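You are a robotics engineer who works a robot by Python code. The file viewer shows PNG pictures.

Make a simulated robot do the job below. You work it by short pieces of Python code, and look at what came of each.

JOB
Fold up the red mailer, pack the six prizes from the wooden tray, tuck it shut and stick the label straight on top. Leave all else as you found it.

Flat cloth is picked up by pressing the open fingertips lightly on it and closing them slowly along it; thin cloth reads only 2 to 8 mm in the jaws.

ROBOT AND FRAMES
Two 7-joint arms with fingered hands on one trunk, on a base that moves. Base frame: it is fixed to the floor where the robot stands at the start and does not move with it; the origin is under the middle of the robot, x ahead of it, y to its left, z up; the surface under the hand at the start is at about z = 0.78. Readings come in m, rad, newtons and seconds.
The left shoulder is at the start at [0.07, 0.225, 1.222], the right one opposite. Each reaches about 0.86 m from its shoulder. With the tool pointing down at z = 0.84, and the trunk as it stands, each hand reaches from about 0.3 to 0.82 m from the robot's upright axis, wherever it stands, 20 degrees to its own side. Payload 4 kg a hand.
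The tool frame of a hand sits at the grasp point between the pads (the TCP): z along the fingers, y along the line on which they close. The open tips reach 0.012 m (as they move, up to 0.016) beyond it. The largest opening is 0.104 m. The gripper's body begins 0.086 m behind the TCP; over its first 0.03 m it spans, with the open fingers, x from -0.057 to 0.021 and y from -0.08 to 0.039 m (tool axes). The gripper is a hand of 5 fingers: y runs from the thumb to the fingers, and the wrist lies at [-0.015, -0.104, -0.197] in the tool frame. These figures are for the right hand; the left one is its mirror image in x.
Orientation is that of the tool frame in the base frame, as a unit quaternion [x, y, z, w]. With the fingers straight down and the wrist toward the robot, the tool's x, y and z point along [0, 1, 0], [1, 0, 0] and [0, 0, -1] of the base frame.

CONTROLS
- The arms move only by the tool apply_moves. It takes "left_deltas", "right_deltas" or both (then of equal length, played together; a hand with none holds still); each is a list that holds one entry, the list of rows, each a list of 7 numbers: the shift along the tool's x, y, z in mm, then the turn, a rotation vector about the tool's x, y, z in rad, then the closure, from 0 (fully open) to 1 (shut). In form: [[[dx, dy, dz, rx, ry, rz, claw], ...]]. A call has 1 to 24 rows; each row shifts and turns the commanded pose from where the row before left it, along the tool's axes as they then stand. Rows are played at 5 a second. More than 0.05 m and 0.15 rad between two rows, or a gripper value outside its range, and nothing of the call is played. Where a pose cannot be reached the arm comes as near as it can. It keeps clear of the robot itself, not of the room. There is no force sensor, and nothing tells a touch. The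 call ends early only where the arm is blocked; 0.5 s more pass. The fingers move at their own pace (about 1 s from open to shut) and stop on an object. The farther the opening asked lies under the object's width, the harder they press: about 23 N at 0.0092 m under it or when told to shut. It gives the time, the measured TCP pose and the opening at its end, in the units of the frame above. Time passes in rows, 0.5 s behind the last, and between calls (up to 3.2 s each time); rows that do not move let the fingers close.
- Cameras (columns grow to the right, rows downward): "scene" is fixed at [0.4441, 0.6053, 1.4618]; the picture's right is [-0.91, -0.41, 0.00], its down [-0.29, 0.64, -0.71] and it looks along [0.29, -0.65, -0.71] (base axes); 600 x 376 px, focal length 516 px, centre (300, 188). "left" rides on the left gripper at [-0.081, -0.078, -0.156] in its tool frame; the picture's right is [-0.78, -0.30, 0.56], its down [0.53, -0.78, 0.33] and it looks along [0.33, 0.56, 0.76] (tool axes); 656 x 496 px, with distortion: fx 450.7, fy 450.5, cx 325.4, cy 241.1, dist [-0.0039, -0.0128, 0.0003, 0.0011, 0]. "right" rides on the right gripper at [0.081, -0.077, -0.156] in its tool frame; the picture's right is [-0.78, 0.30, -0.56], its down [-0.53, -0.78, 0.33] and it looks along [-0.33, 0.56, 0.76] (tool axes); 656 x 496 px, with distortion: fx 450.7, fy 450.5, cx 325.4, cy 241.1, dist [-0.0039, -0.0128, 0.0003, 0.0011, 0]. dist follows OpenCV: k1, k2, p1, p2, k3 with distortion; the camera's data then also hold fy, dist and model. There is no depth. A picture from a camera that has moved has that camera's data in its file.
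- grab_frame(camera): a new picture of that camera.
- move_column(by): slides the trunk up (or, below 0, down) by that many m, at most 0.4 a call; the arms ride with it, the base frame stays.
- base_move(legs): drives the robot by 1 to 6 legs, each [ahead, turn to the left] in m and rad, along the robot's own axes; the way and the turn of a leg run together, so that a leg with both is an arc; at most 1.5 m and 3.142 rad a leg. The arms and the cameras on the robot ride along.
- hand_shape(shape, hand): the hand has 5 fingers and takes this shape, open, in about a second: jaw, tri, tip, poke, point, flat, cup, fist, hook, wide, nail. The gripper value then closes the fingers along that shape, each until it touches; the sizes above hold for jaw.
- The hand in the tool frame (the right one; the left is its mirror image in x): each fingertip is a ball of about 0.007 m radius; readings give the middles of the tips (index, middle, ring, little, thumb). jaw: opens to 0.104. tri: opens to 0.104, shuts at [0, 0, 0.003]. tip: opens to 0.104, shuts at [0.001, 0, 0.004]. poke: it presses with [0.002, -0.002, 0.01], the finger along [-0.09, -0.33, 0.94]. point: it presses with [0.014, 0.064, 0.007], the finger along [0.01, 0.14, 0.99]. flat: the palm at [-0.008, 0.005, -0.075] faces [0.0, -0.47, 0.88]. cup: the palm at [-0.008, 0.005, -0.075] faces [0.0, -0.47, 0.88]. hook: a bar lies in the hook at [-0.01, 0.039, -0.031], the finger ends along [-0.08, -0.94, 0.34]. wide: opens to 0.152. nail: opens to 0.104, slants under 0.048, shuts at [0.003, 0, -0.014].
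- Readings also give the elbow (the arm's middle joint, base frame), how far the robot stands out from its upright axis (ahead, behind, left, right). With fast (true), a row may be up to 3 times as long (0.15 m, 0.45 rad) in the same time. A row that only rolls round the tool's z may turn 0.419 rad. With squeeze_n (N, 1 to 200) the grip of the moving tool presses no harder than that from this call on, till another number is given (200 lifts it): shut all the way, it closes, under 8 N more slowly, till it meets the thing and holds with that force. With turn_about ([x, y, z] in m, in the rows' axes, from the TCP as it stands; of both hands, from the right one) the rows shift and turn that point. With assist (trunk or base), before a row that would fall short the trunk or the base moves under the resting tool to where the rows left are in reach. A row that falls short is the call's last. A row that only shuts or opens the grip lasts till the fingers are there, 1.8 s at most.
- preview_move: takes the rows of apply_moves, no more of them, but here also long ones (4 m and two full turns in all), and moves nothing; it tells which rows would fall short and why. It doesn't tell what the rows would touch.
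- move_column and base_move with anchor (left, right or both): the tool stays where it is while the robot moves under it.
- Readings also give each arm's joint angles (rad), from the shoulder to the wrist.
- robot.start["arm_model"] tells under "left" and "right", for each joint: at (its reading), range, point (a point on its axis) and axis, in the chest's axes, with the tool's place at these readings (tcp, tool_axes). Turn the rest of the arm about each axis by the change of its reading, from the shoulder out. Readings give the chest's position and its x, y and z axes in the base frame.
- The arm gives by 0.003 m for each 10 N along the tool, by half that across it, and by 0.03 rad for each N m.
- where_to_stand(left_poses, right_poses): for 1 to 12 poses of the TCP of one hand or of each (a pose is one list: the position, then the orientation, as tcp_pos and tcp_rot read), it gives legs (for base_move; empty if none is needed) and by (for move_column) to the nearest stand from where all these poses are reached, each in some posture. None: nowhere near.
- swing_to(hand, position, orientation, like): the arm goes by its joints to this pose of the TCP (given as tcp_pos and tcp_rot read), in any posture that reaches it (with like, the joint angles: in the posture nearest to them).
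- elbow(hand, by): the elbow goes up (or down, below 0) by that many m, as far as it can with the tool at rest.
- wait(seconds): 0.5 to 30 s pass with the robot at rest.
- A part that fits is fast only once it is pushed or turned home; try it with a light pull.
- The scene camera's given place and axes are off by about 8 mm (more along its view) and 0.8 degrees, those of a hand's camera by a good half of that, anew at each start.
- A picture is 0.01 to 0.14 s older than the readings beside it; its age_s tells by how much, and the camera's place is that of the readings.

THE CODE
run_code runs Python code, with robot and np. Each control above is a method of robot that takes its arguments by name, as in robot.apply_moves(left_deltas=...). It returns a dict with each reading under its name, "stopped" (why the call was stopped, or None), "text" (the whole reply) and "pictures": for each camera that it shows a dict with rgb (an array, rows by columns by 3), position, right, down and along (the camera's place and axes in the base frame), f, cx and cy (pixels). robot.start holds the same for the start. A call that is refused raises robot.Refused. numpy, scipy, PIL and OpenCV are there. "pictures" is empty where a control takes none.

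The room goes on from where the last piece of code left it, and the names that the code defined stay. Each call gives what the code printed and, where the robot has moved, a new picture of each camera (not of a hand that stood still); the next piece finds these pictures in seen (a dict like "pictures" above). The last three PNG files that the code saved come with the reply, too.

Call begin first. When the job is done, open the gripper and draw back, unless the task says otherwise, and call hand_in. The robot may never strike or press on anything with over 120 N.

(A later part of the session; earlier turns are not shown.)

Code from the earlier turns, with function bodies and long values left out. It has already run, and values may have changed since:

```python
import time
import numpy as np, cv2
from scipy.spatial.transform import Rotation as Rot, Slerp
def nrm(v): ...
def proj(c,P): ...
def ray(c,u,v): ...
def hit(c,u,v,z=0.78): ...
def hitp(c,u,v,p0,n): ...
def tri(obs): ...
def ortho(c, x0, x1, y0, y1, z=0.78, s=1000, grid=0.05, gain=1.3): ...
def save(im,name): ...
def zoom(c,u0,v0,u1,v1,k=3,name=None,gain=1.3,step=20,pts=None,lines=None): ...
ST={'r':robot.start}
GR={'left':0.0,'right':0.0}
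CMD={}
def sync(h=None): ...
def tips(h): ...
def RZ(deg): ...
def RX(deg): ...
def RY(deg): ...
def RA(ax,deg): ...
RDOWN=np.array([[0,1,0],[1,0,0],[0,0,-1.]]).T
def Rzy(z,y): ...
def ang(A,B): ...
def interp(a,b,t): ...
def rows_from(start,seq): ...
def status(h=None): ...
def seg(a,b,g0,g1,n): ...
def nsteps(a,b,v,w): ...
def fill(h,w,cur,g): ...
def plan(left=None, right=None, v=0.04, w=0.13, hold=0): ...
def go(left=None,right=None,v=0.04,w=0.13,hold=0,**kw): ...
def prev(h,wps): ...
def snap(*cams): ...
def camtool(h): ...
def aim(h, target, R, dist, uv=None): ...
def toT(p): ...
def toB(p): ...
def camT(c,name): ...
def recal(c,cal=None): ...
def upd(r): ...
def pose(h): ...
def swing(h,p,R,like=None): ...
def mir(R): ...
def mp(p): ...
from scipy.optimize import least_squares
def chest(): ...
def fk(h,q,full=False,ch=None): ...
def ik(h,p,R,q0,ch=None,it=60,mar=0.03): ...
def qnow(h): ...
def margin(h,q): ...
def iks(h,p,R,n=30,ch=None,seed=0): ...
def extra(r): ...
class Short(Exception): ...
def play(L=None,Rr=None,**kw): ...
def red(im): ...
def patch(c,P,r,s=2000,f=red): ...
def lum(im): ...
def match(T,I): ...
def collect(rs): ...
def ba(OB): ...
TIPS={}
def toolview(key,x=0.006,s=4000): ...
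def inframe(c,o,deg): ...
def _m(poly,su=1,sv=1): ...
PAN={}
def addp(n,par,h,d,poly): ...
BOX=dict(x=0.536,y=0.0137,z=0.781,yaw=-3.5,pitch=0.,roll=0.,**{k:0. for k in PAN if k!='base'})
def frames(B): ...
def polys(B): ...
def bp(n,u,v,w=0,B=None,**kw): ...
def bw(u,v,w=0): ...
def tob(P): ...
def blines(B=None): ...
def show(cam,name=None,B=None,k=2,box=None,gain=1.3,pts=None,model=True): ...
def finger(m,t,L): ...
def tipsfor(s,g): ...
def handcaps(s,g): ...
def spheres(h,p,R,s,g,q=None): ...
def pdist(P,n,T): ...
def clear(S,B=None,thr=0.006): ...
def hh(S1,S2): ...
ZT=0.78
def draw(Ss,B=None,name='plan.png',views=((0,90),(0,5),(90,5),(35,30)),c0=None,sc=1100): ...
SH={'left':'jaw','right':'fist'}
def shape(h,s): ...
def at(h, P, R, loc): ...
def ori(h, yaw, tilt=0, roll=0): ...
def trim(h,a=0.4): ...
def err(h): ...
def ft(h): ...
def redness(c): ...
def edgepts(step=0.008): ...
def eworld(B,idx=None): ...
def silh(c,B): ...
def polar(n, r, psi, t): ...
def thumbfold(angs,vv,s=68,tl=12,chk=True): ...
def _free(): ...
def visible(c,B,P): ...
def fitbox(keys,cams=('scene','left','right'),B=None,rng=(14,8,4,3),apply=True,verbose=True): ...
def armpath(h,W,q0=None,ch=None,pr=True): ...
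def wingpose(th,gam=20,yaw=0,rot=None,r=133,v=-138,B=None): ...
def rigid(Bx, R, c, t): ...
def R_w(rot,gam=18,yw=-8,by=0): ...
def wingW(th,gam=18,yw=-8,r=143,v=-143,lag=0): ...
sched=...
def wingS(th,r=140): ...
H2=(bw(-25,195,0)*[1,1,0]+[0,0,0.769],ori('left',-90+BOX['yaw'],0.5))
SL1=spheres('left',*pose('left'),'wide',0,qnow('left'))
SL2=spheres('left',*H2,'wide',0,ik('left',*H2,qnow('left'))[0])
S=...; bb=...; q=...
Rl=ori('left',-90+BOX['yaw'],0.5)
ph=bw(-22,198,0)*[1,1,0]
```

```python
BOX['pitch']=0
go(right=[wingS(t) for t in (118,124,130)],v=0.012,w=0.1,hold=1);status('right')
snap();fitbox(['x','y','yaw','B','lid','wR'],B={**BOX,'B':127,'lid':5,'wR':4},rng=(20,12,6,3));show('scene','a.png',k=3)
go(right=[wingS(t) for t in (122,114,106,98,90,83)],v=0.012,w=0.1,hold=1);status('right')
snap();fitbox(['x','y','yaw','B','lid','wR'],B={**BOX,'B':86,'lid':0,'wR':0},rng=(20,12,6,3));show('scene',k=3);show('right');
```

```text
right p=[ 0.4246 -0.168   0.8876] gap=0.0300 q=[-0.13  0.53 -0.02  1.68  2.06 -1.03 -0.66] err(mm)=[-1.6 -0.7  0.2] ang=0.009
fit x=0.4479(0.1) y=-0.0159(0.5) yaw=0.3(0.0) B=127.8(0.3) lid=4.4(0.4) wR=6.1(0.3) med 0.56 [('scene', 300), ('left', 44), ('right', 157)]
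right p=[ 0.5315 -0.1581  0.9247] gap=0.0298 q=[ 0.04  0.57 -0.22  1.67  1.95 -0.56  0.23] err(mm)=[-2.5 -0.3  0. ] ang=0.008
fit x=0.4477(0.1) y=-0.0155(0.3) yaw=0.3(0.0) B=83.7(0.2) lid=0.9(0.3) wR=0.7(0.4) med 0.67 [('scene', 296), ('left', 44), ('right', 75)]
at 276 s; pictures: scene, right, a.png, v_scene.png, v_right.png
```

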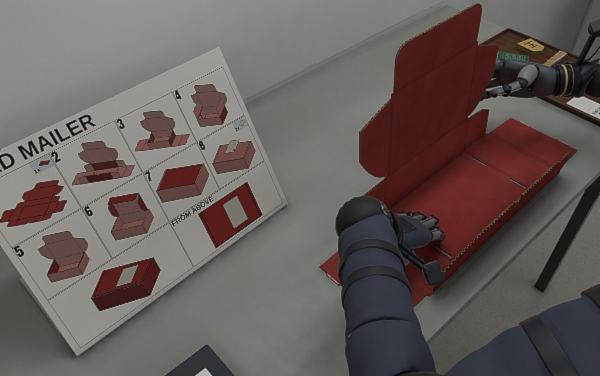

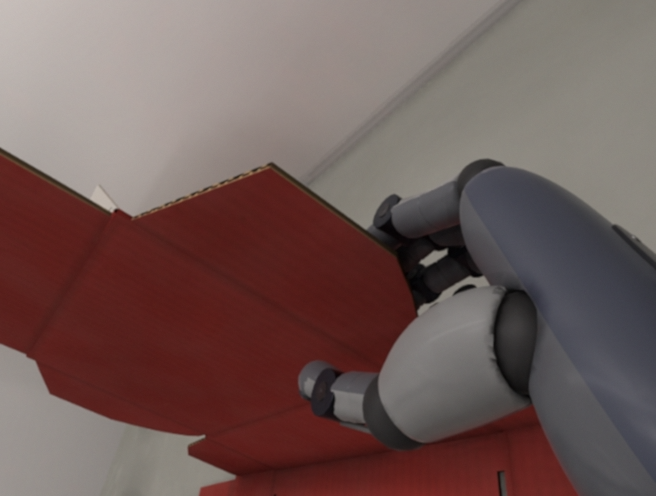

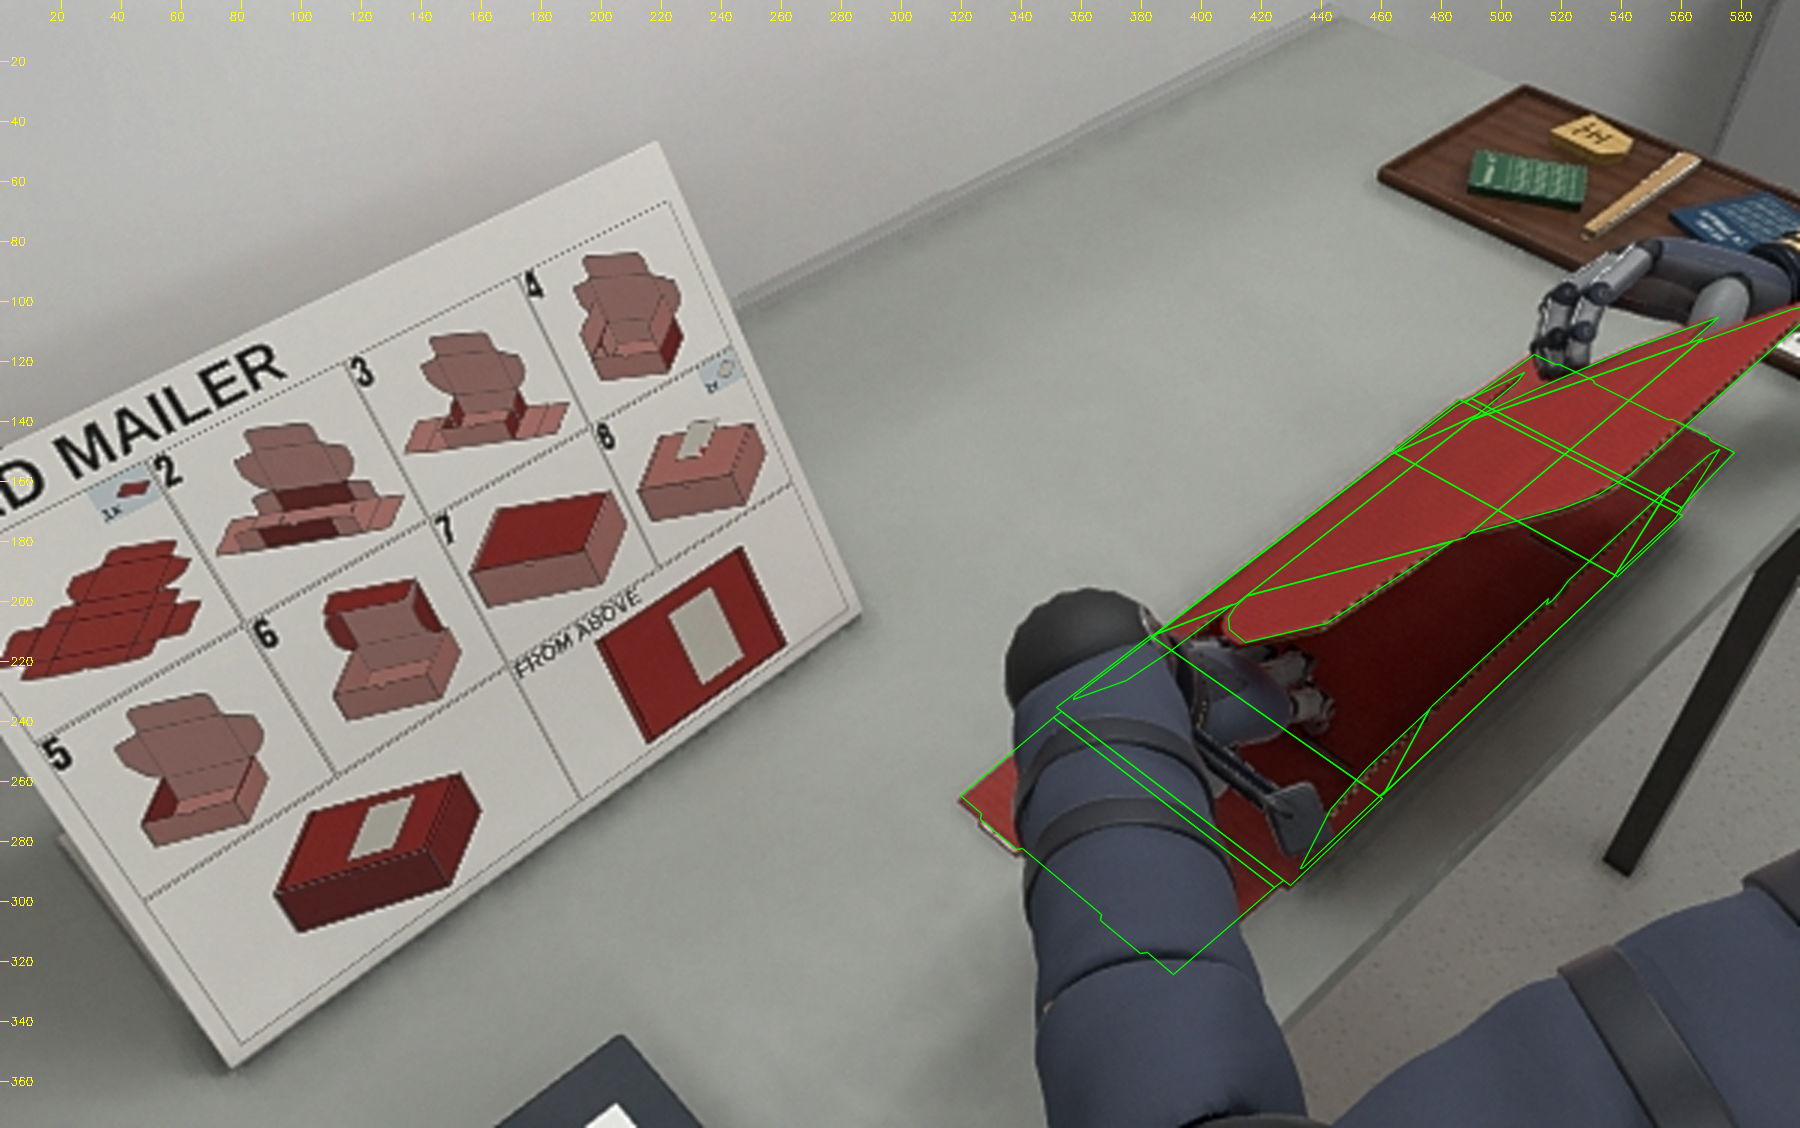

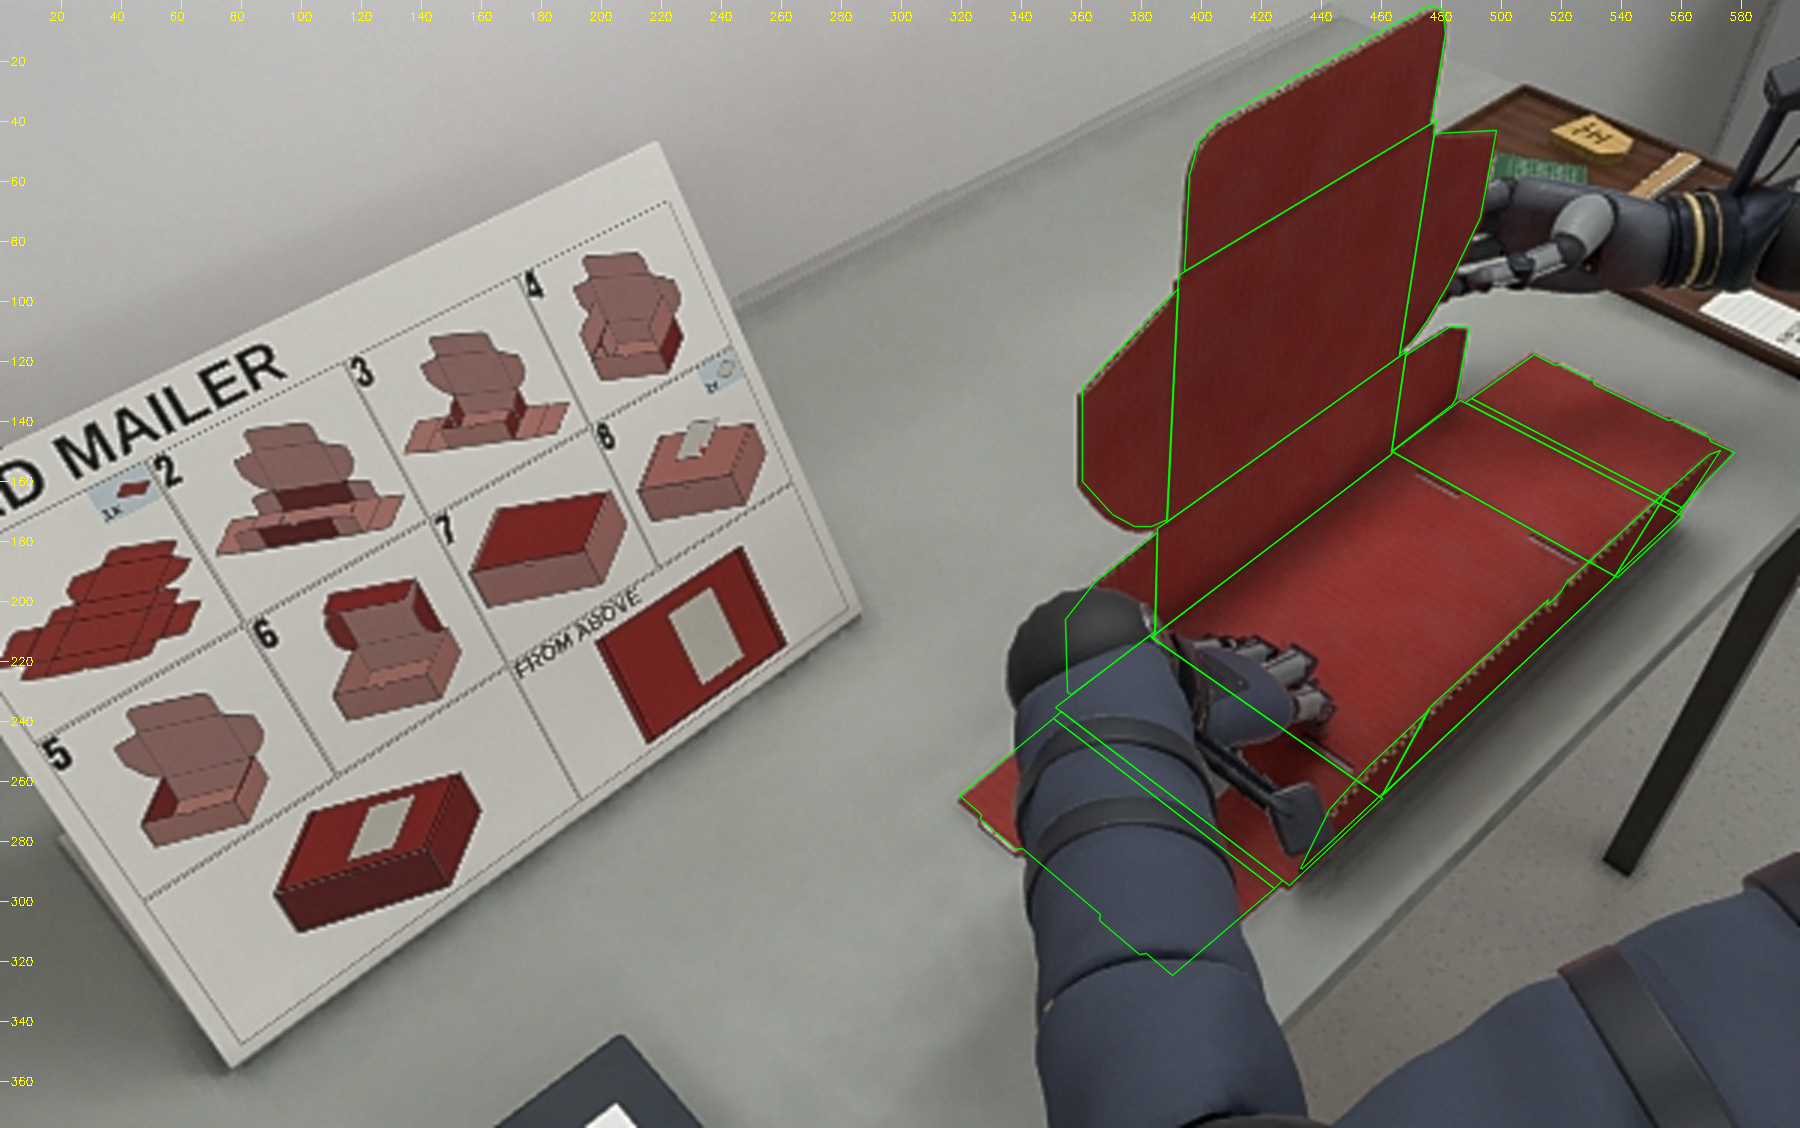

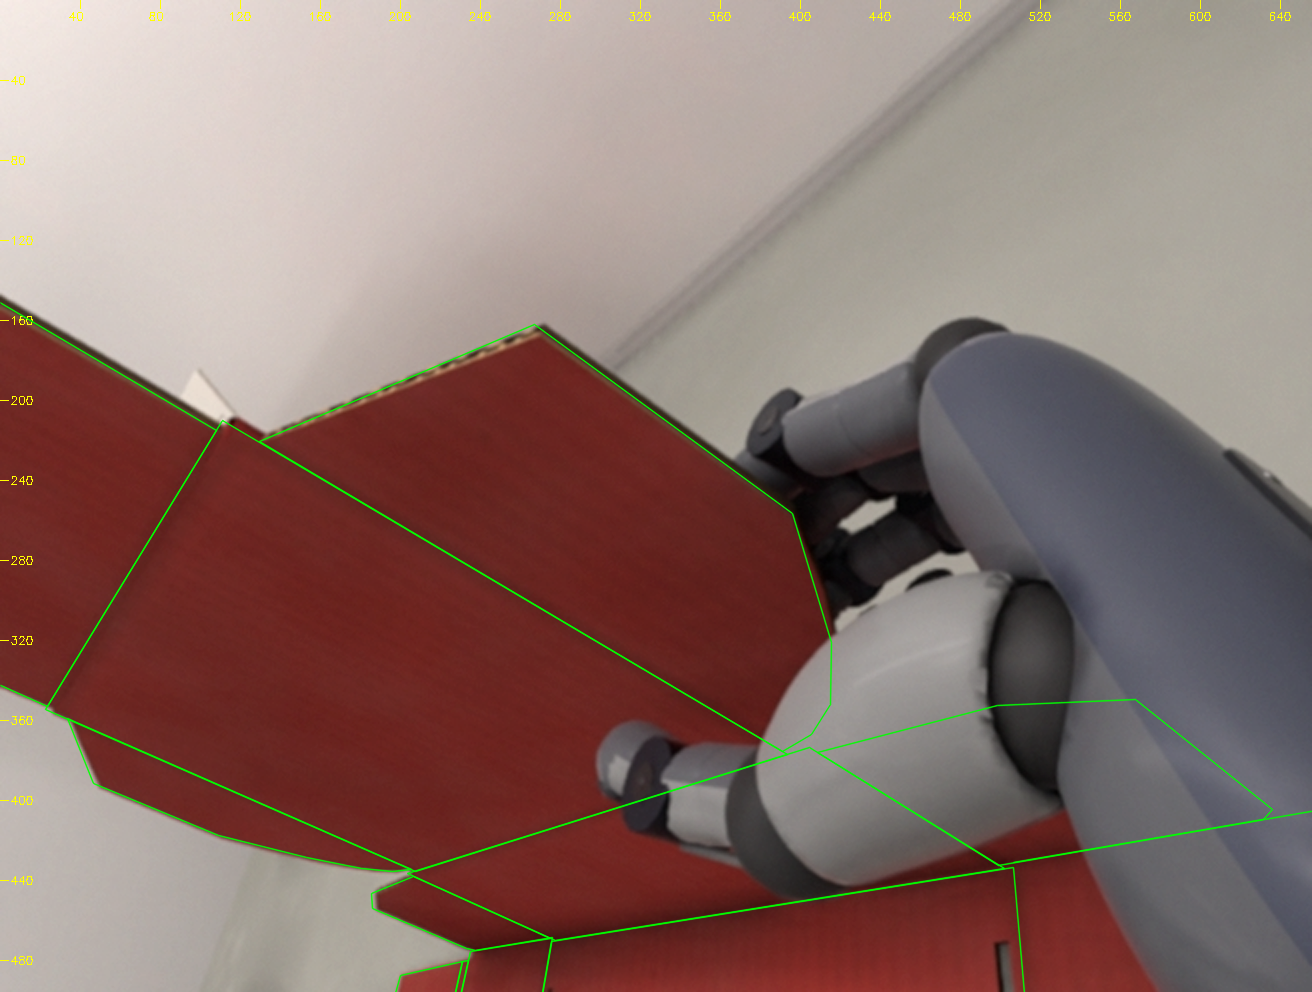

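```python
go(right=[wingS(t) for t in (80,76)],v=0.012,w=0.1,hold=2)
snap();fitbox(['x','y','yaw','F','B','lid','wR']);
```

```text
fit x=0.448(0.1) y=-0.0156(0.4) yaw=0.3(0.0) F=83.0(0.2) B=83.9(0.2) lid=0.6(0.3) wR=0.9(0.4) med 0.64 [('scene', 298), ('left', 44), ('right', 49)]
at 277 s; pictures: scene, right
```

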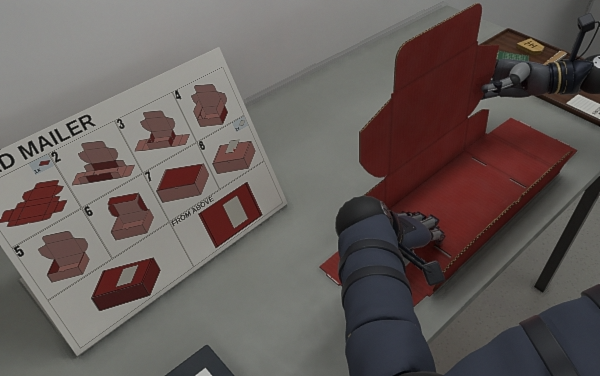

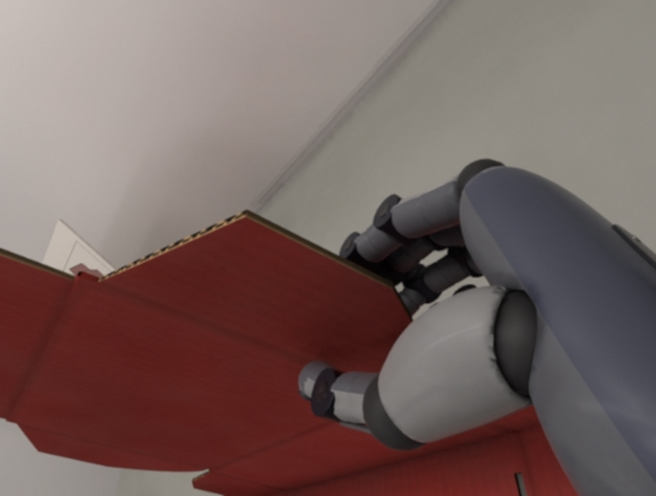

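```python
go(right=[wingS(t) for t in (84,92,100,108,116,123,129,134.5)],v=0.012,w=0.1,hold=1)
snap();fitbox(['x','y','yaw','B','lid','wR'],B={**BOX,'B':132,'lid':5,'wR':5},rng=(12,6,3))
go(right=[wingS(t) for t in (128,121,114,106,98,90,83)],v=0.012,w=0.1,hold=1)
go(right=[(CMD['right'][0]+[0,-0.09,0.0],)],v=0.02,hold=1);trim('right');status('right')
snap();fitbox(['x','y','yaw','F','B','lid','wR'],B={**BOX,'B':87,'lid':0,'wR':0});show('right');
```

```text
fit x=0.4485(0.1) y=-0.0197(1.5) yaw=0.5(0.0) B=129.6(0.3) lid=7.9(0.5) wR=5.4(0.3) med 0.59 [('scene', 271), ('left', 45), ('right', 169)]
right p=[ 0.5336 -0.2526  0.9244] gap=0.0294 q=[ 0.03  0.64 -0.06  1.52  2.12 -0.79  0.11] err(mm)=[-0.9 -0.7 -0.2] ang=0.004
fit x=0.4479(0.1) y=-0.0164(0.7) yaw=0.3(0.0) F=83.0(0.2) B=91.9(0.3) lid=3.6(0.4) wR=-0.4(0.4) med 0.68 [('scene', 290), ('left', 44), ('right', 64)]
at 286 s; pictures: scene, right, v_right.png
```

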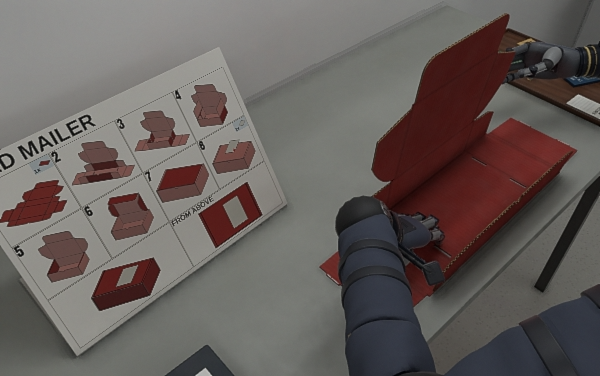

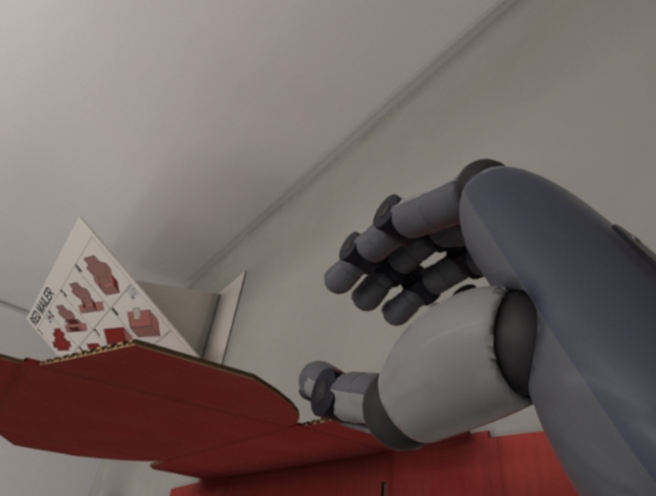

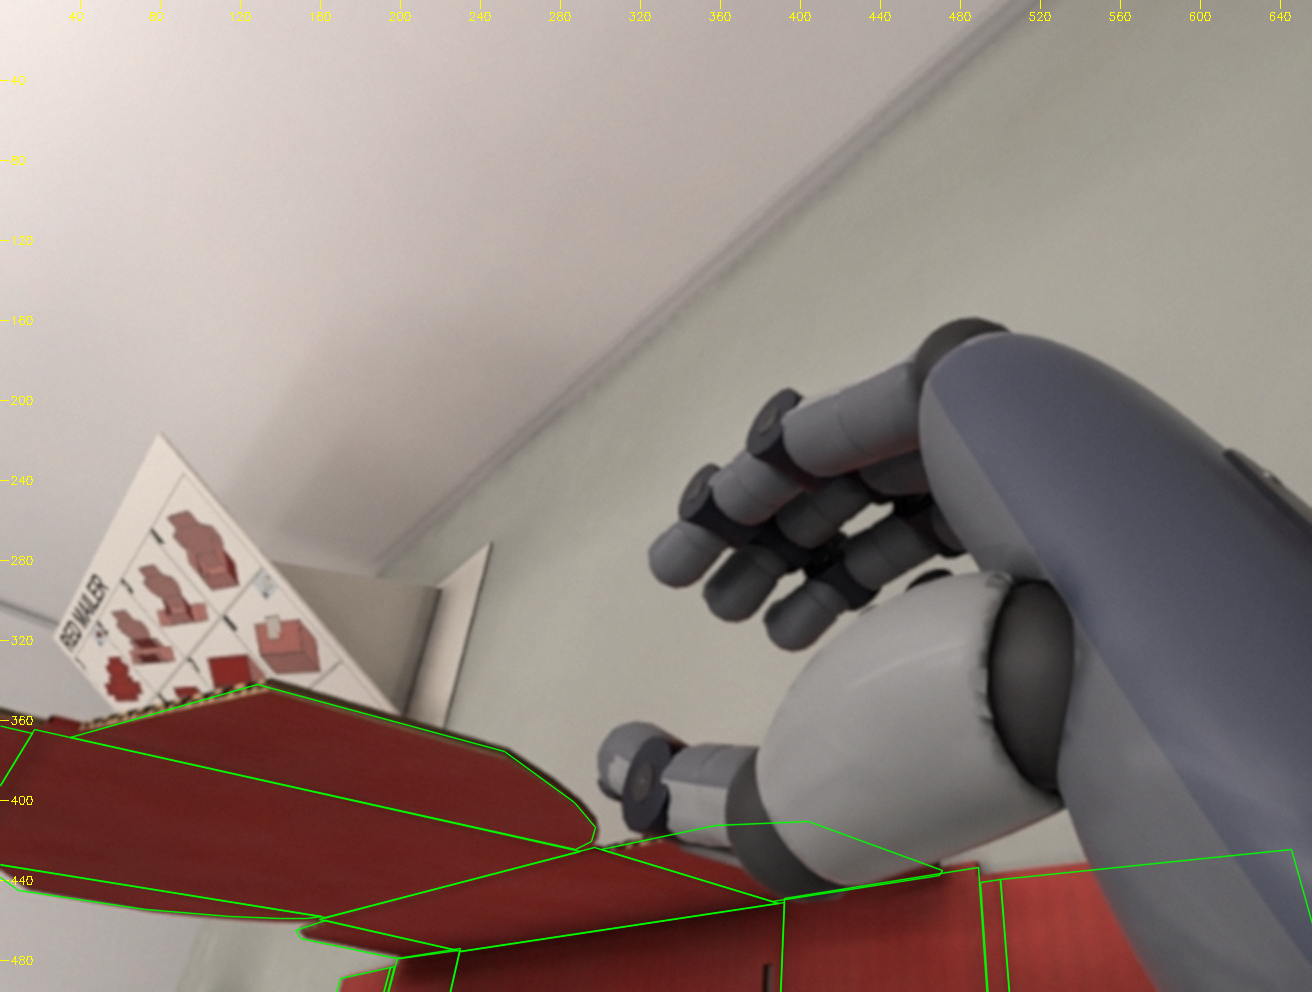

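```python
w=wingS(88)
go(right=[(w[0]+[0,-0.08,0],w[1]),w],v=0.02)
go(right=[wingS(t) for t in (82,77,73)],v=0.008,w=0.1,hold=2)
snap();fitbox(['x','yaw','B','lid','wR'],B={**BOX,'B':85,'lid':0})
go(right=[wingS(t) for t in (77,82)],v=0.008,w=0.1,hold=1)
go(right=[(CMD['right'][0]+[0,-0.09,0.0],)],v=0.02,hold=1);trim('right')
snap();fitbox(['x','yaw','F','B','lid','wR']);show('scene',k=3);
```

```text
fit x=0.448(0.1) yaw=0.3(0.0) B=84.2(0.4) lid=0.6(0.6) wR=0.8(0.4) med 0.68 [('scene', 290), ('left', 45), ('right', 28)]
fit x=0.4481(0.1) yaw=0.4(0.0) F=82.9(0.2) B=84.7(0.3) lid=-0.3(0.5) wR=0.4(0.3) med 0.75 [('scene', 297), ('left', 43), ('right', 70)]
at 292 s; pictures: scene, right, v_scene.png
```

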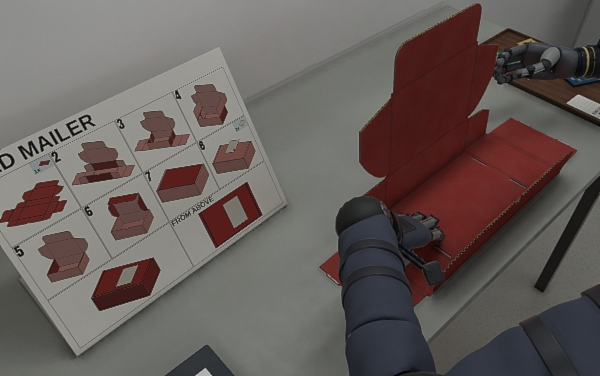

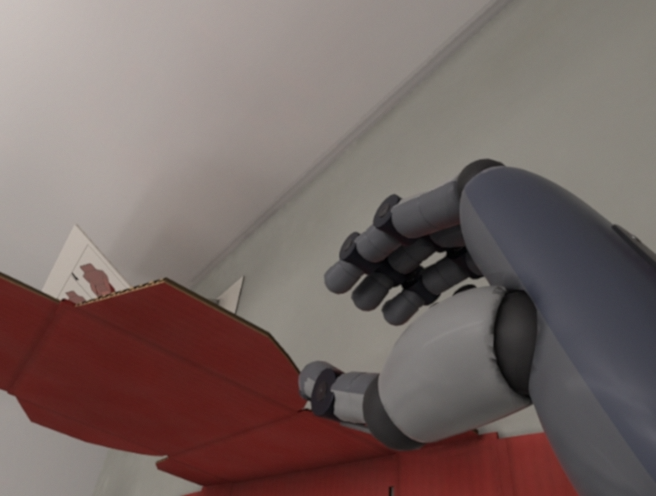

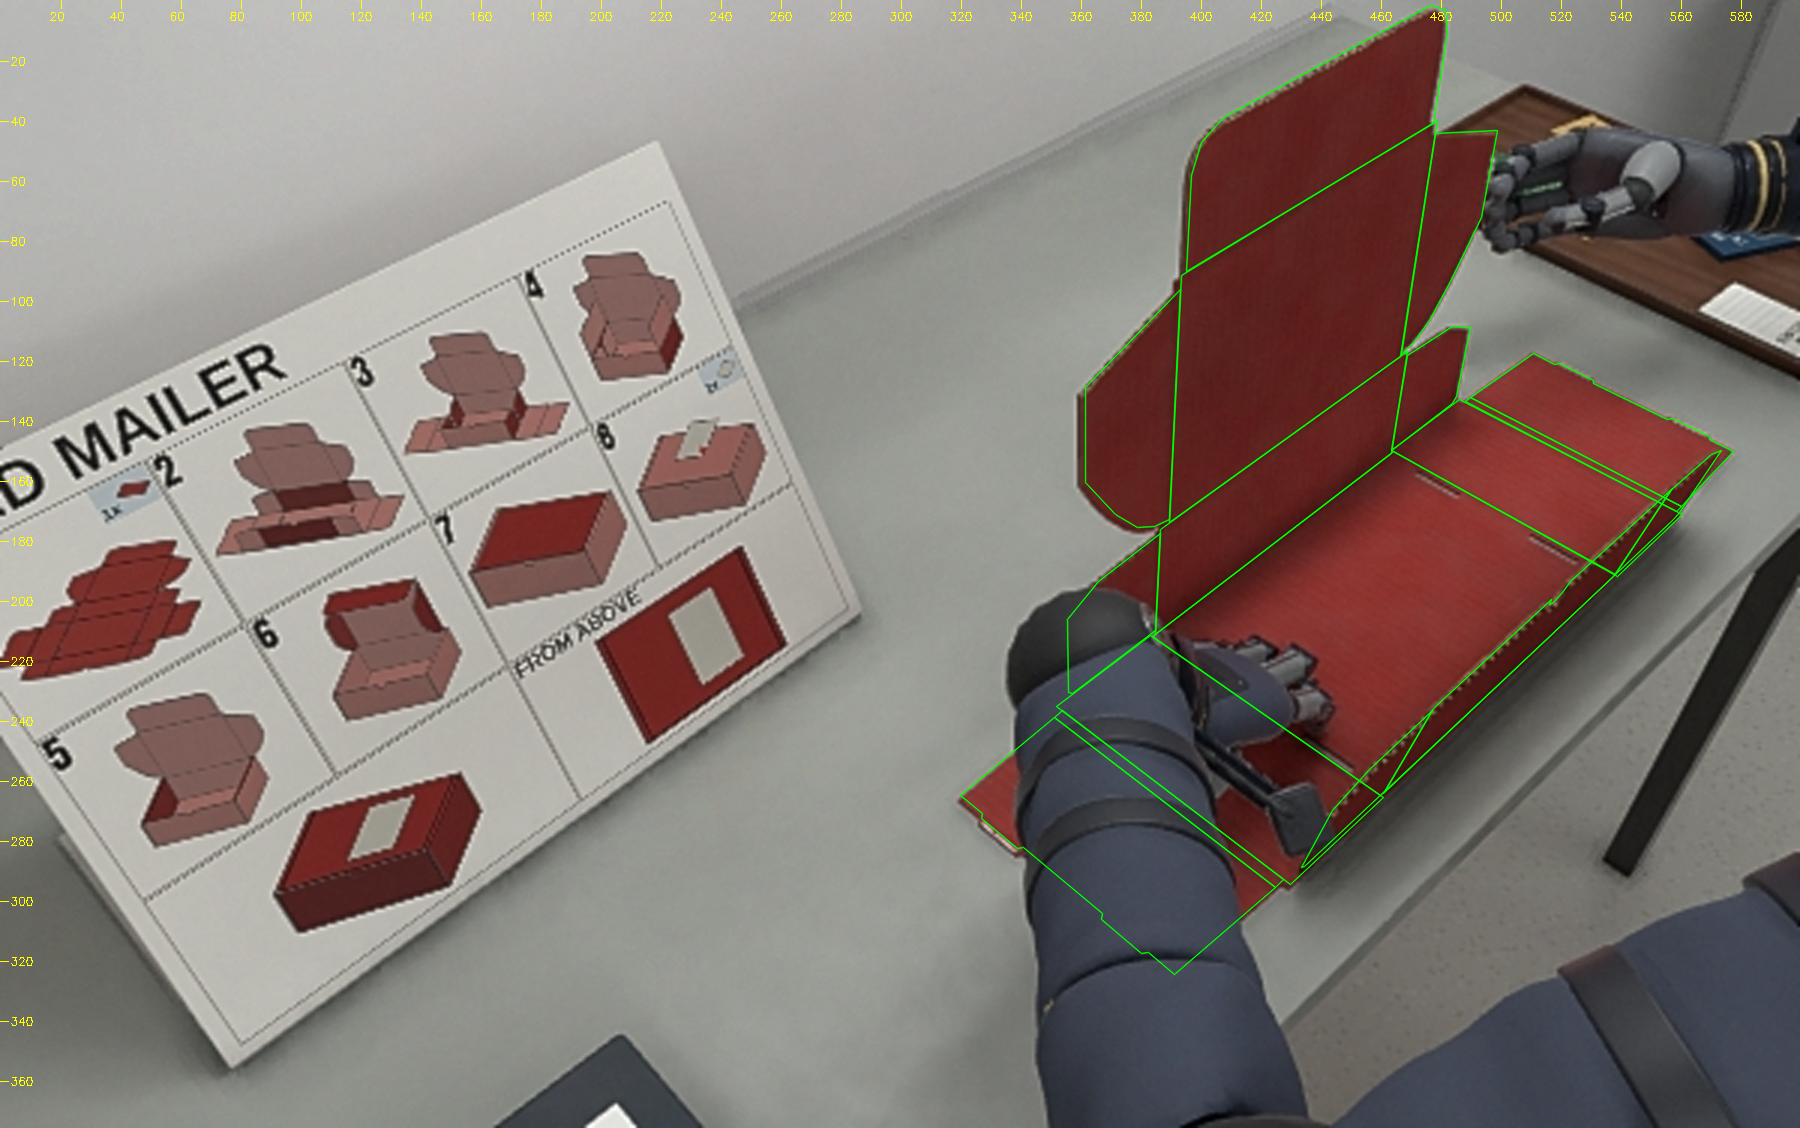

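```python
lib12 = r'''
from scipy.optimize import minimize
def alld(P,T,skip=()):
    return np.stack([pdist(P,n,T) if n not in skip else np.ones(len(P)) for n in PAN],1)
PN=list(PAN)
def obst(P,r):
    d=P[:,2]-r-ZT;d=np.where(P[:,0]+r<0.322,np.maximum(d,0.322-P[:,0]-r),d)
    # tray with prizes, instruction board
    dt=np.linalg.norm(P-np.clip(P,[0.34,-0.66,0.7],[0.75,-0.405,0.805]),axis=1)-r
    n=np.array([-0.866,0,0.5]);q=P-[0.665,0.23,0.78];al=q@[0.5,0,0.866]
    db=np.sqrt(np.maximum(q@n,0)**2+np.maximum(-q[:,1],0)**2+np.maximum(al-0.37,0)**2)-r
    return np.minimum(np.minimum(d,dt),db)
def solve(h,s,g,loc,P,Bx,R0,q0,touch=(),other=None,mar=0.010,rad=0.018,wsm=1.0,Rpref=None,wp=0.0,tab=None,ch=None):
    T=frames(Bx);ch=ch or chest();HP=handcaps(s,g)[0];l=np.array(loc)/1000;dl=np.linalg.norm(HP-l,axis=1)
    m0=np.minimum(mar,np.maximum(dl-0.004,0)*0.25)
    def ev(x,full=False):
        R=Rot.from_rotvec(x).as_matrix()@R0;p=at(h,P,R,loc);q,e=ik(h,p,R,q0,ch,it=8)
        S=spheres(h,p,R,s,g,q);D=alld(S[0],T)-S[1][:,None]-0.0012
        M=np.full(D.shape,mar);M[len(HP):]=mar+0.005
        for n in touch: M[:len(HP),PN.index(n)]=np.where(dl<0.012,-0.02,m0)
        M[:len(HP),0]=np.minimum(M[:len(HP),0],0.004)
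        ob=obst(S[0],S[1]);mo=np.r_[np.full(len(HP),0.004 if tab is None else tab),np.full(20,0.02)]
        r=[np.maximum(M-D,0).max(1)*1000,np.maximum(mo-ob,0)*1000,[e*2000,max(0,0.2-margin(h,q))*60,max(0,0.5-q[3])*40],x*6*wsm]
        if other is not None:
            DD=(np.linalg.norm(S[0][:,None]-other[0][None],axis=-1)-S[1][:,None]-other[1][None]).min(1);r.append(np.maximum(0.025-DD,0)*1000)
        if Rpref is not None: r.append(Rot.from_matrix(R@Rpref.T).as_rotvec()*6*wp)
        if full: return p,R,q,S,e
        return np.concatenate(r)
    sol=least_squares(ev,np.zeros(3),diff_step=None,x_scale=0.2,max_nfev=14,jac=lambda x:(lambda f0:np.stack([(ev(x+d*0.01)-f0)/0.01 for d in np.eye(3)],1))(ev(x)))
    return ev(sol.x,True)+(sol.cost,)
def eul(R):
    y,p,r=Rot.from_matrix(R@RDOWN.T).as_euler('ZYX',degrees=True);return (round(y),round(-p),round(r))
def track(h,s,g,loc,items,R0,q0=None,other=None,thr=0.004,**kw):
    # items: (label,P,box state,touch panels)
    q=qnow(h) if q0 is None else q0;R=R0;W=[]
    for lab,P,Bx,tc in items:
        p,R,q,S,e,c=solve(h,s,g,loc,P,Bx,R,q,tc,other,**kw);W.append((p,R))
        print(lab,eul(R),'c=%.0f'%c,'m=%.2f'%margin(h,q),np.round(q,1),'E=%.3f'%e if e>0.001 else '',clear(S,Bx,thr)[:4],hh(S,other) if other is not None else '')
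    ST['lastS']=(S,Bx);return W
def cur(h): return spheres(h,*pose(h),SH[h],GR[h],qnow(h))
TIPS['point',0]=np.array([[14,64,0],[-10,-7,-56],[-25,-11,-62],[-36,-10,-67],[17,32,-27]])/1000
PT=[14,64,0];PK=[2,-1,3]
'''
open('lib12.py','w').write(lib12); exec(lib12)
BOX.update(lid=0,wR=0,y=-0.0155)
def earitems(n,angs,rr=64,hz=45,off=9):
    su=-1 if n[1]=='F' else 1;sv=1 if n[2]=='L' else -1
    return [(a,bp(n,su*(82+hz),sv*(122.5+rr),-off,**{n:a}),{**BOX,n:max(a,BOX[n])},(n,)) for a in angs]
t=time.time()
q0=np.array([0.5,0.8,-0.7,1.9,0.5,-1.3,0.8])
for s_,loc in (('point',PT),('poke',PK)):
    for R0 in (ori('right',20,10),ori('right',80,25)):
        print(s_);W=track('right',s_,0,loc,earitems('eBR',[0,20,40,60,80,100,115,130],hz=45),R0,q0,other=cur('left'))
print(time.time()-t)
```

```text
point
0 (18, 43, -9) c=46 m=0.74 [-0.3  0.4 -0.2  1.8 -1.1 -0.1  1.3]  [('eBR', 'f0', -7)] (263, 'cam', 'f0')
20 (27, 44, -20) c=76 m=0.63 [-0.4  0.2 -0.   1.8 -1.2  0.1  1.2]  [('eBR', 'f0', -8)] (275, 'cam', 'f0')
40 (64, 25, -74) c=151 m=0.25 [-0.4 -0.1  0.3  1.8 -1.3  0.6  0.1]  [('eBR', 'f0', -7)] (279, 'f0', 'f1')
60 (36, 44, -12) c=34 m=0.64 [-0.4  0.2  0.1  1.8 -1.3  0.5  1.4]  [('eBR', 'f0', -1)] (267, 'f0', 'f1')
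80 (46, 43, -16) c=0 m=0.70 [-0.4  0.3  0.   1.8 -1.3  0.5  1.4]  [('eBR', 'f0', 1)] (246, 'f0', 'f1')
100 (53, 42, -15) c=0 m=0.75 [-0.3  0.4 -0.   1.8 -1.3  0.6  1.4]  [('eBR', 'f0', 1)] (223, 'f0', 'f1')
115 (56, 45, -13) c=0 m=0.74 [-0.2  0.3 -0.   1.7 -1.3  0.7  1.3]  [('eBR', 'f0', 1)] (207, 'f0', 'f1')
130 (60, 45, -12) c=0 m=0.76 [-0.2  0.4 -0.1  1.6 -1.3  0.8  1.3]  [('eBR', 'f0', 1)] (194, 'f0', 'f1')
point
0 (78, 7, 20) c=4 m=0.48 [ 0.9  0.6 -0.9  0.8  1.8 -1.5 -1.4]  [('eBR', 'f0', 1)] (305, 'f0', 'f1')
20 (78, 7, 20) c=0 m=0.51 [ 0.8  0.7 -0.8  0.9  1.8 -1.5 -1.3]  [('eBR', 'f0', 1)] (298, 'f0', 'f1')
40 (78, 7, 20) c=0 m=0.55 [ 0.8  0.7 -0.8  1.1  1.8 -1.5 -1.2]  [('eBR', 'f0', 1)] (285, 'f0', 'f1')
60 (78, 7, 20) c=0 m=0.59 [ 0.7  0.7 -0.8  1.2  1.8 -1.4 -1.2]  [('eBR', 'f0', 1)] (267, 'f0', 'f1')
80 (78, 7, 20) c=0 m=0.64 [ 0.7  0.8 -0.8  1.3  1.8 -1.4 -1.1]  [('eBR', 'f0', 1)] (246, 'f0', 'f1')
100 (79, 9, 21) c=0 m=0.66 [ 0.7  0.7 -0.8  1.3  1.8 -1.3 -1.1]  [('eBR', 'f0', 1)] (223, 'f0', 'f1')
115 (71, 11, 20) c=0 m=0.82 [ 0.6  0.8 -0.8  1.4  1.8 -1.2 -1. ]  [('eBR', 'f0', 1)] (207, 'f0', 'f1')
130 (67, 17, 18) c=0 m=0.95 [ 0.5  0.8 -0.8  1.5  1.9 -1.1 -1. ]  [('eBR', 'f0', 1)] (194, 'f0', 'f1')
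poke
0 (2, 13, 24) c=20 m=0.71 [ 0.3  0.8 -0.6  1.8  0.6 -0.6  0.8]  [('eBR', 'f0', 2)] (305, 'f0', 'f1')
20 (-20, 13, 27) c=18 m=0.53 [-0.   0.6 -0.4  2.   0.  -0.8  1.1]  [('eBR', 'f0', 2)] (276, 'cam', 'f1')
40 (-41, 14, 27) c=17 m=0.45 [-0.1  0.3 -0.4  2.1 -0.5 -1.1  1.3]  [('eBR', 'f0', 2)] (235, 'cam', 'f1')
60 (-56, 18, 33) c=20 m=0.45 [-0.2  0.1 -0.4  2.  -0.9 -1.1  1.6]  [('eBR', 'f0', 2)] (205, 'cam', 'f1')
80 (-31, 16, 37) c=5 m=0.41 [-0.2  0.4 -0.4  2.1 -0.4 -0.8  1.4]  [('eBR', 'f0', 1)] (240, 'th', 'f1')
100 (-31, 16, 36) c=0 m=0.40 [-0.2  0.3 -0.4  2.1 -0.4 -0.8  1.4]  [('eBR', 'f0', 1)] (219, 'th', 'f1')
115 (-31, 15, 36) c=0 m=0.42 [-0.2  0.3 -0.4  2.1 -0.5 -0.9  1.4]  [('eBR', 'f0', 1)] (203, 'th', 'f1')
130 (-31, 15, 35) c=0 m=0.44 [-0.2  0.2 -0.5  2.1 -0.5 -0.9  1.4]  [('eBR', 'f0', 0)] (188, 'th', 'f1')
poke
0 (80, 15, 23) c=5 m=0.46 [ 0.9  0.5 -0.9  0.7  1.9 -1.6 -1.4]  [('eBR', 'f0', 1)] (297, 'f1', 'f3')
20 (74, 17, 31) c=0 m=0.42 [ 0.9  0.5 -0.8  0.7  2.  -1.6 -1.3]  [('eBR', 'f0', 0)] (295, 'f1', 'f3')
40 (68, 25, 30) c=1 m=0.57 [ 0.7  0.6 -0.7  1.   2.1 -1.4 -1.2]  [('eBR', 'f0', 0)] (284, 'f0', 'f1')
60 (66, 32, 29) c=0 m=0.65 [ 0.5  0.6 -0.6  1.1  2.2 -1.4 -1.3]  [('eBR', 'f0', 0)] (266, 'f0', 'f1')
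80 (61, 36, 33) c=0 m=0.65 [ 0.5  0.6 -0.6  1.2  2.2 -1.3 -1.3]  [('eBR', 'f0', 0)] (245, 'f0', 'f1')
100 (58, 44, 31) c=1 m=0.58 [ 0.3  0.6 -0.5  1.2  2.3 -1.2 -1.4]  [('eBR', 'f0', 0)] (223, 'f0', 'f1')
115 (57, 52, 30) c=0 m=0.52 [ 0.3  0.5 -0.5  1.2  2.3 -1.2 -1.6]  [('eBR', 'f0', 0)] (207, 'f0', 'f1')
130 (59, 55, 17) c=1 m=0.55 [ 0.2  0.5 -0.4  1.3  2.3 -1.1 -1.7]  [('eBR', 'f0', 1)] (193, 'f0', 'f1')
19.491873025894165
at 292 s; pictures: none, as the robot has not moved
```

```python
lib13 = r'''
def chk(h,W,Bx=None,s=None,thr=0.004,other=True,start=None,q0=None):
    o=plan(**{h:W},v=0.02,w=0.15)[h] if start is None else None
    if start is not None:
        keep=CMD[h];CMD[h]=start;o=plan(**{h:W},v=0.02,w=0.15)[h];CMD[h]=keep
    q=qnow(h) if q0 is None else q0;T=frames(Bx or BOX);oh='left' if h=='right' else 'right';So=cur(oh) if other else None;worst={};mm=9;ee=0;ch=chest()
    for i,(p,R,g) in enumerate(o):
        q,e=ik(h,p,R,q,ch);mm=min(mm,margin(h,q));ee=max(ee,e);S=spheres(h,p,R,s or SH[h],g,q)
        D=np.hstack([alld(S[0],T)-S[1][:,None]-0.001,obst(S[0],S[1])[:,None]])
        if So is not None: D=np.hstack([D,(np.linalg.norm(S[0][:,None]-So[0][None],axis=-1)-S[1][:,None]-So[1][None]).min(1)[:,None]-0.015])
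        for j,n in enumerate((PN+['room','other'])[:D.shape[1]]):
            k=D[:,j].argmin()
            if D[k,j]<thr and D[k,j]*1000<worst.get(n,(99,))[0]: worst[n]=(round(D[k,j]*1000),str(S[2][k]),'%d/%d'%(i+1,len(o)))
    print('chk',h,'margin %.2f'%mm,'ikerr %.3f'%ee,worst);return worst
'''
open('lib13.py','w').write(lib13); exec(lib13)
W=track('right','point',0,PT,earitems('eBR',[-12,0,15,30,45,60,75,90,105,118,130],hz=42),ori('right',78,7,20),np.array([0.9,0.6,-0.9,0.8,1.8,-1.5,-1.4]),other=cur('left'))
A=[([0.52,-0.34,0.96],CMD['right'][1]),(W[0][0]+[0.0,-0.07,0.10],W[0][1])]
chk('right',A);chk('right',[(W[0][0]+[0.0,-0.04,0.01],),W[0]],s='point',start=A[-1])
print(prev('right',A+W).split('\n')[0])
```

```text
-12 (77, 7, 19) c=0 m=0.49 [ 0.9  0.5 -0.9  0.7  1.8 -1.5 -1.4]  [] (306, 'f0', 'f3')
0 (78, 7, 21) c=0 m=0.47 [ 0.9  0.6 -0.9  0.7  1.8 -1.5 -1.4]  [('eBR', 'f0', 1)] (305, 'f0', 'f1')
15 (78, 7, 21) c=0 m=0.49 [ 0.9  0.6 -0.9  0.8  1.8 -1.5 -1.3]  [('eBR', 'f0', 1)] (300, 'f0', 'f1')
30 (78, 7, 21) c=0 m=0.52 [ 0.8  0.7 -0.9  1.   1.9 -1.5 -1.3]  [('eBR', 'f0', 1)] (291, 'f0', 'f1')
45 (78, 7, 21) c=0 m=0.56 [ 0.8  0.7 -0.9  1.1  1.9 -1.5 -1.2]  [('eBR', 'f0', 1)] (280, 'f0', 'f1')
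60 (78, 7, 21) c=0 m=0.59 [ 0.7  0.7 -0.9  1.2  1.9 -1.4 -1.2]  [('eBR', 'f0', 1)] (266, 'f0', 'f1')
75 (78, 7, 21) c=0 m=0.63 [ 0.7  0.8 -0.9  1.2  1.9 -1.4 -1.1]  [('eBR', 'f0', 1)] (251, 'f0', 'f1')
90 (78, 7, 21) c=0 m=0.65 [ 0.7  0.7 -0.9  1.3  1.8 -1.4 -1.1]  [('eBR', 'f0', 1)] (234, 'f0', 'f1')
105 (79, 12, 25) c=0 m=0.61 [ 0.7  0.7 -0.9  1.2  1.9 -1.4 -1.1]  [('eBR', 'f0', 1)] (218, 'f0', 'f1')
118 (77, 17, 28) c=0 m=0.60 [ 0.7  0.6 -0.8  1.1  2.  -1.4 -1.2]  [('eBR', 'f0', 1)] (204, 'f0', 'f1')
130 (69, 20, 31) c=0 m=0.69 [ 0.6  0.6 -0.8  1.1  2.  -1.3 -1.2]  [('eBR', 'f0', 1)] (193, 'f0', 'f1')
chk right margin 0.20 ikerr 0.000 {}
chk right margin 0.23 ikerr 0.000 {}
every row is in reach
at 292 s; pictures: scene
```

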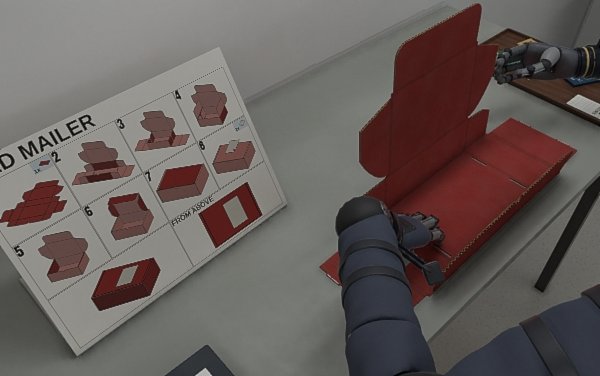

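```python
go(right=A);shape('right','point');trim('right');print(ft('right').tolist())
go(right=[(W[0][0]+[0.0,-0.04,0.01],),W[0]],v=0.02);trim('right');status('right')
go(right=W[1:8],v=0.01,hold=1);status('right')
snap();fitbox(['x','yaw','B','lid','eBR'],B={**BOX,'eBR':88,'B':88},rng=(20,12,6,3));show('right');show('scene',k=3);
```

```text
[[14.0, 65.0, -0.6], [-8.6, -6.6, -52.4], [-25.2, -9.5, -60.2], [-36.4, -10.8, -61.2], [24.9, 36.7, -24.2]]
right p=[ 0.5555 -0.2631  0.8089] gap=0.0959 q=[ 0.87  0.48 -0.6   0.66  1.56 -1.61 -1.37] err(mm)=[-0.5 -0.4  0.2] ang=0.004
right p=[ 0.4694 -0.2119  0.8157] gap=0.0000 q=[ 0.56  0.63 -0.56  1.29  1.62 -1.52 -1.04] err(mm)=[-1.8 -0.8 -0.4] ang=0.004
fit x=0.4481(0.1) yaw=0.4(0.0) B=92.6(0.3) lid=-0.5(0.4) eBR=89.8(0.6) med 0.61 [('scene', 274), ('left', 46), ('right', 36)]
at 303 s; pictures: scene, right, v_right.png, v_scene.png
```

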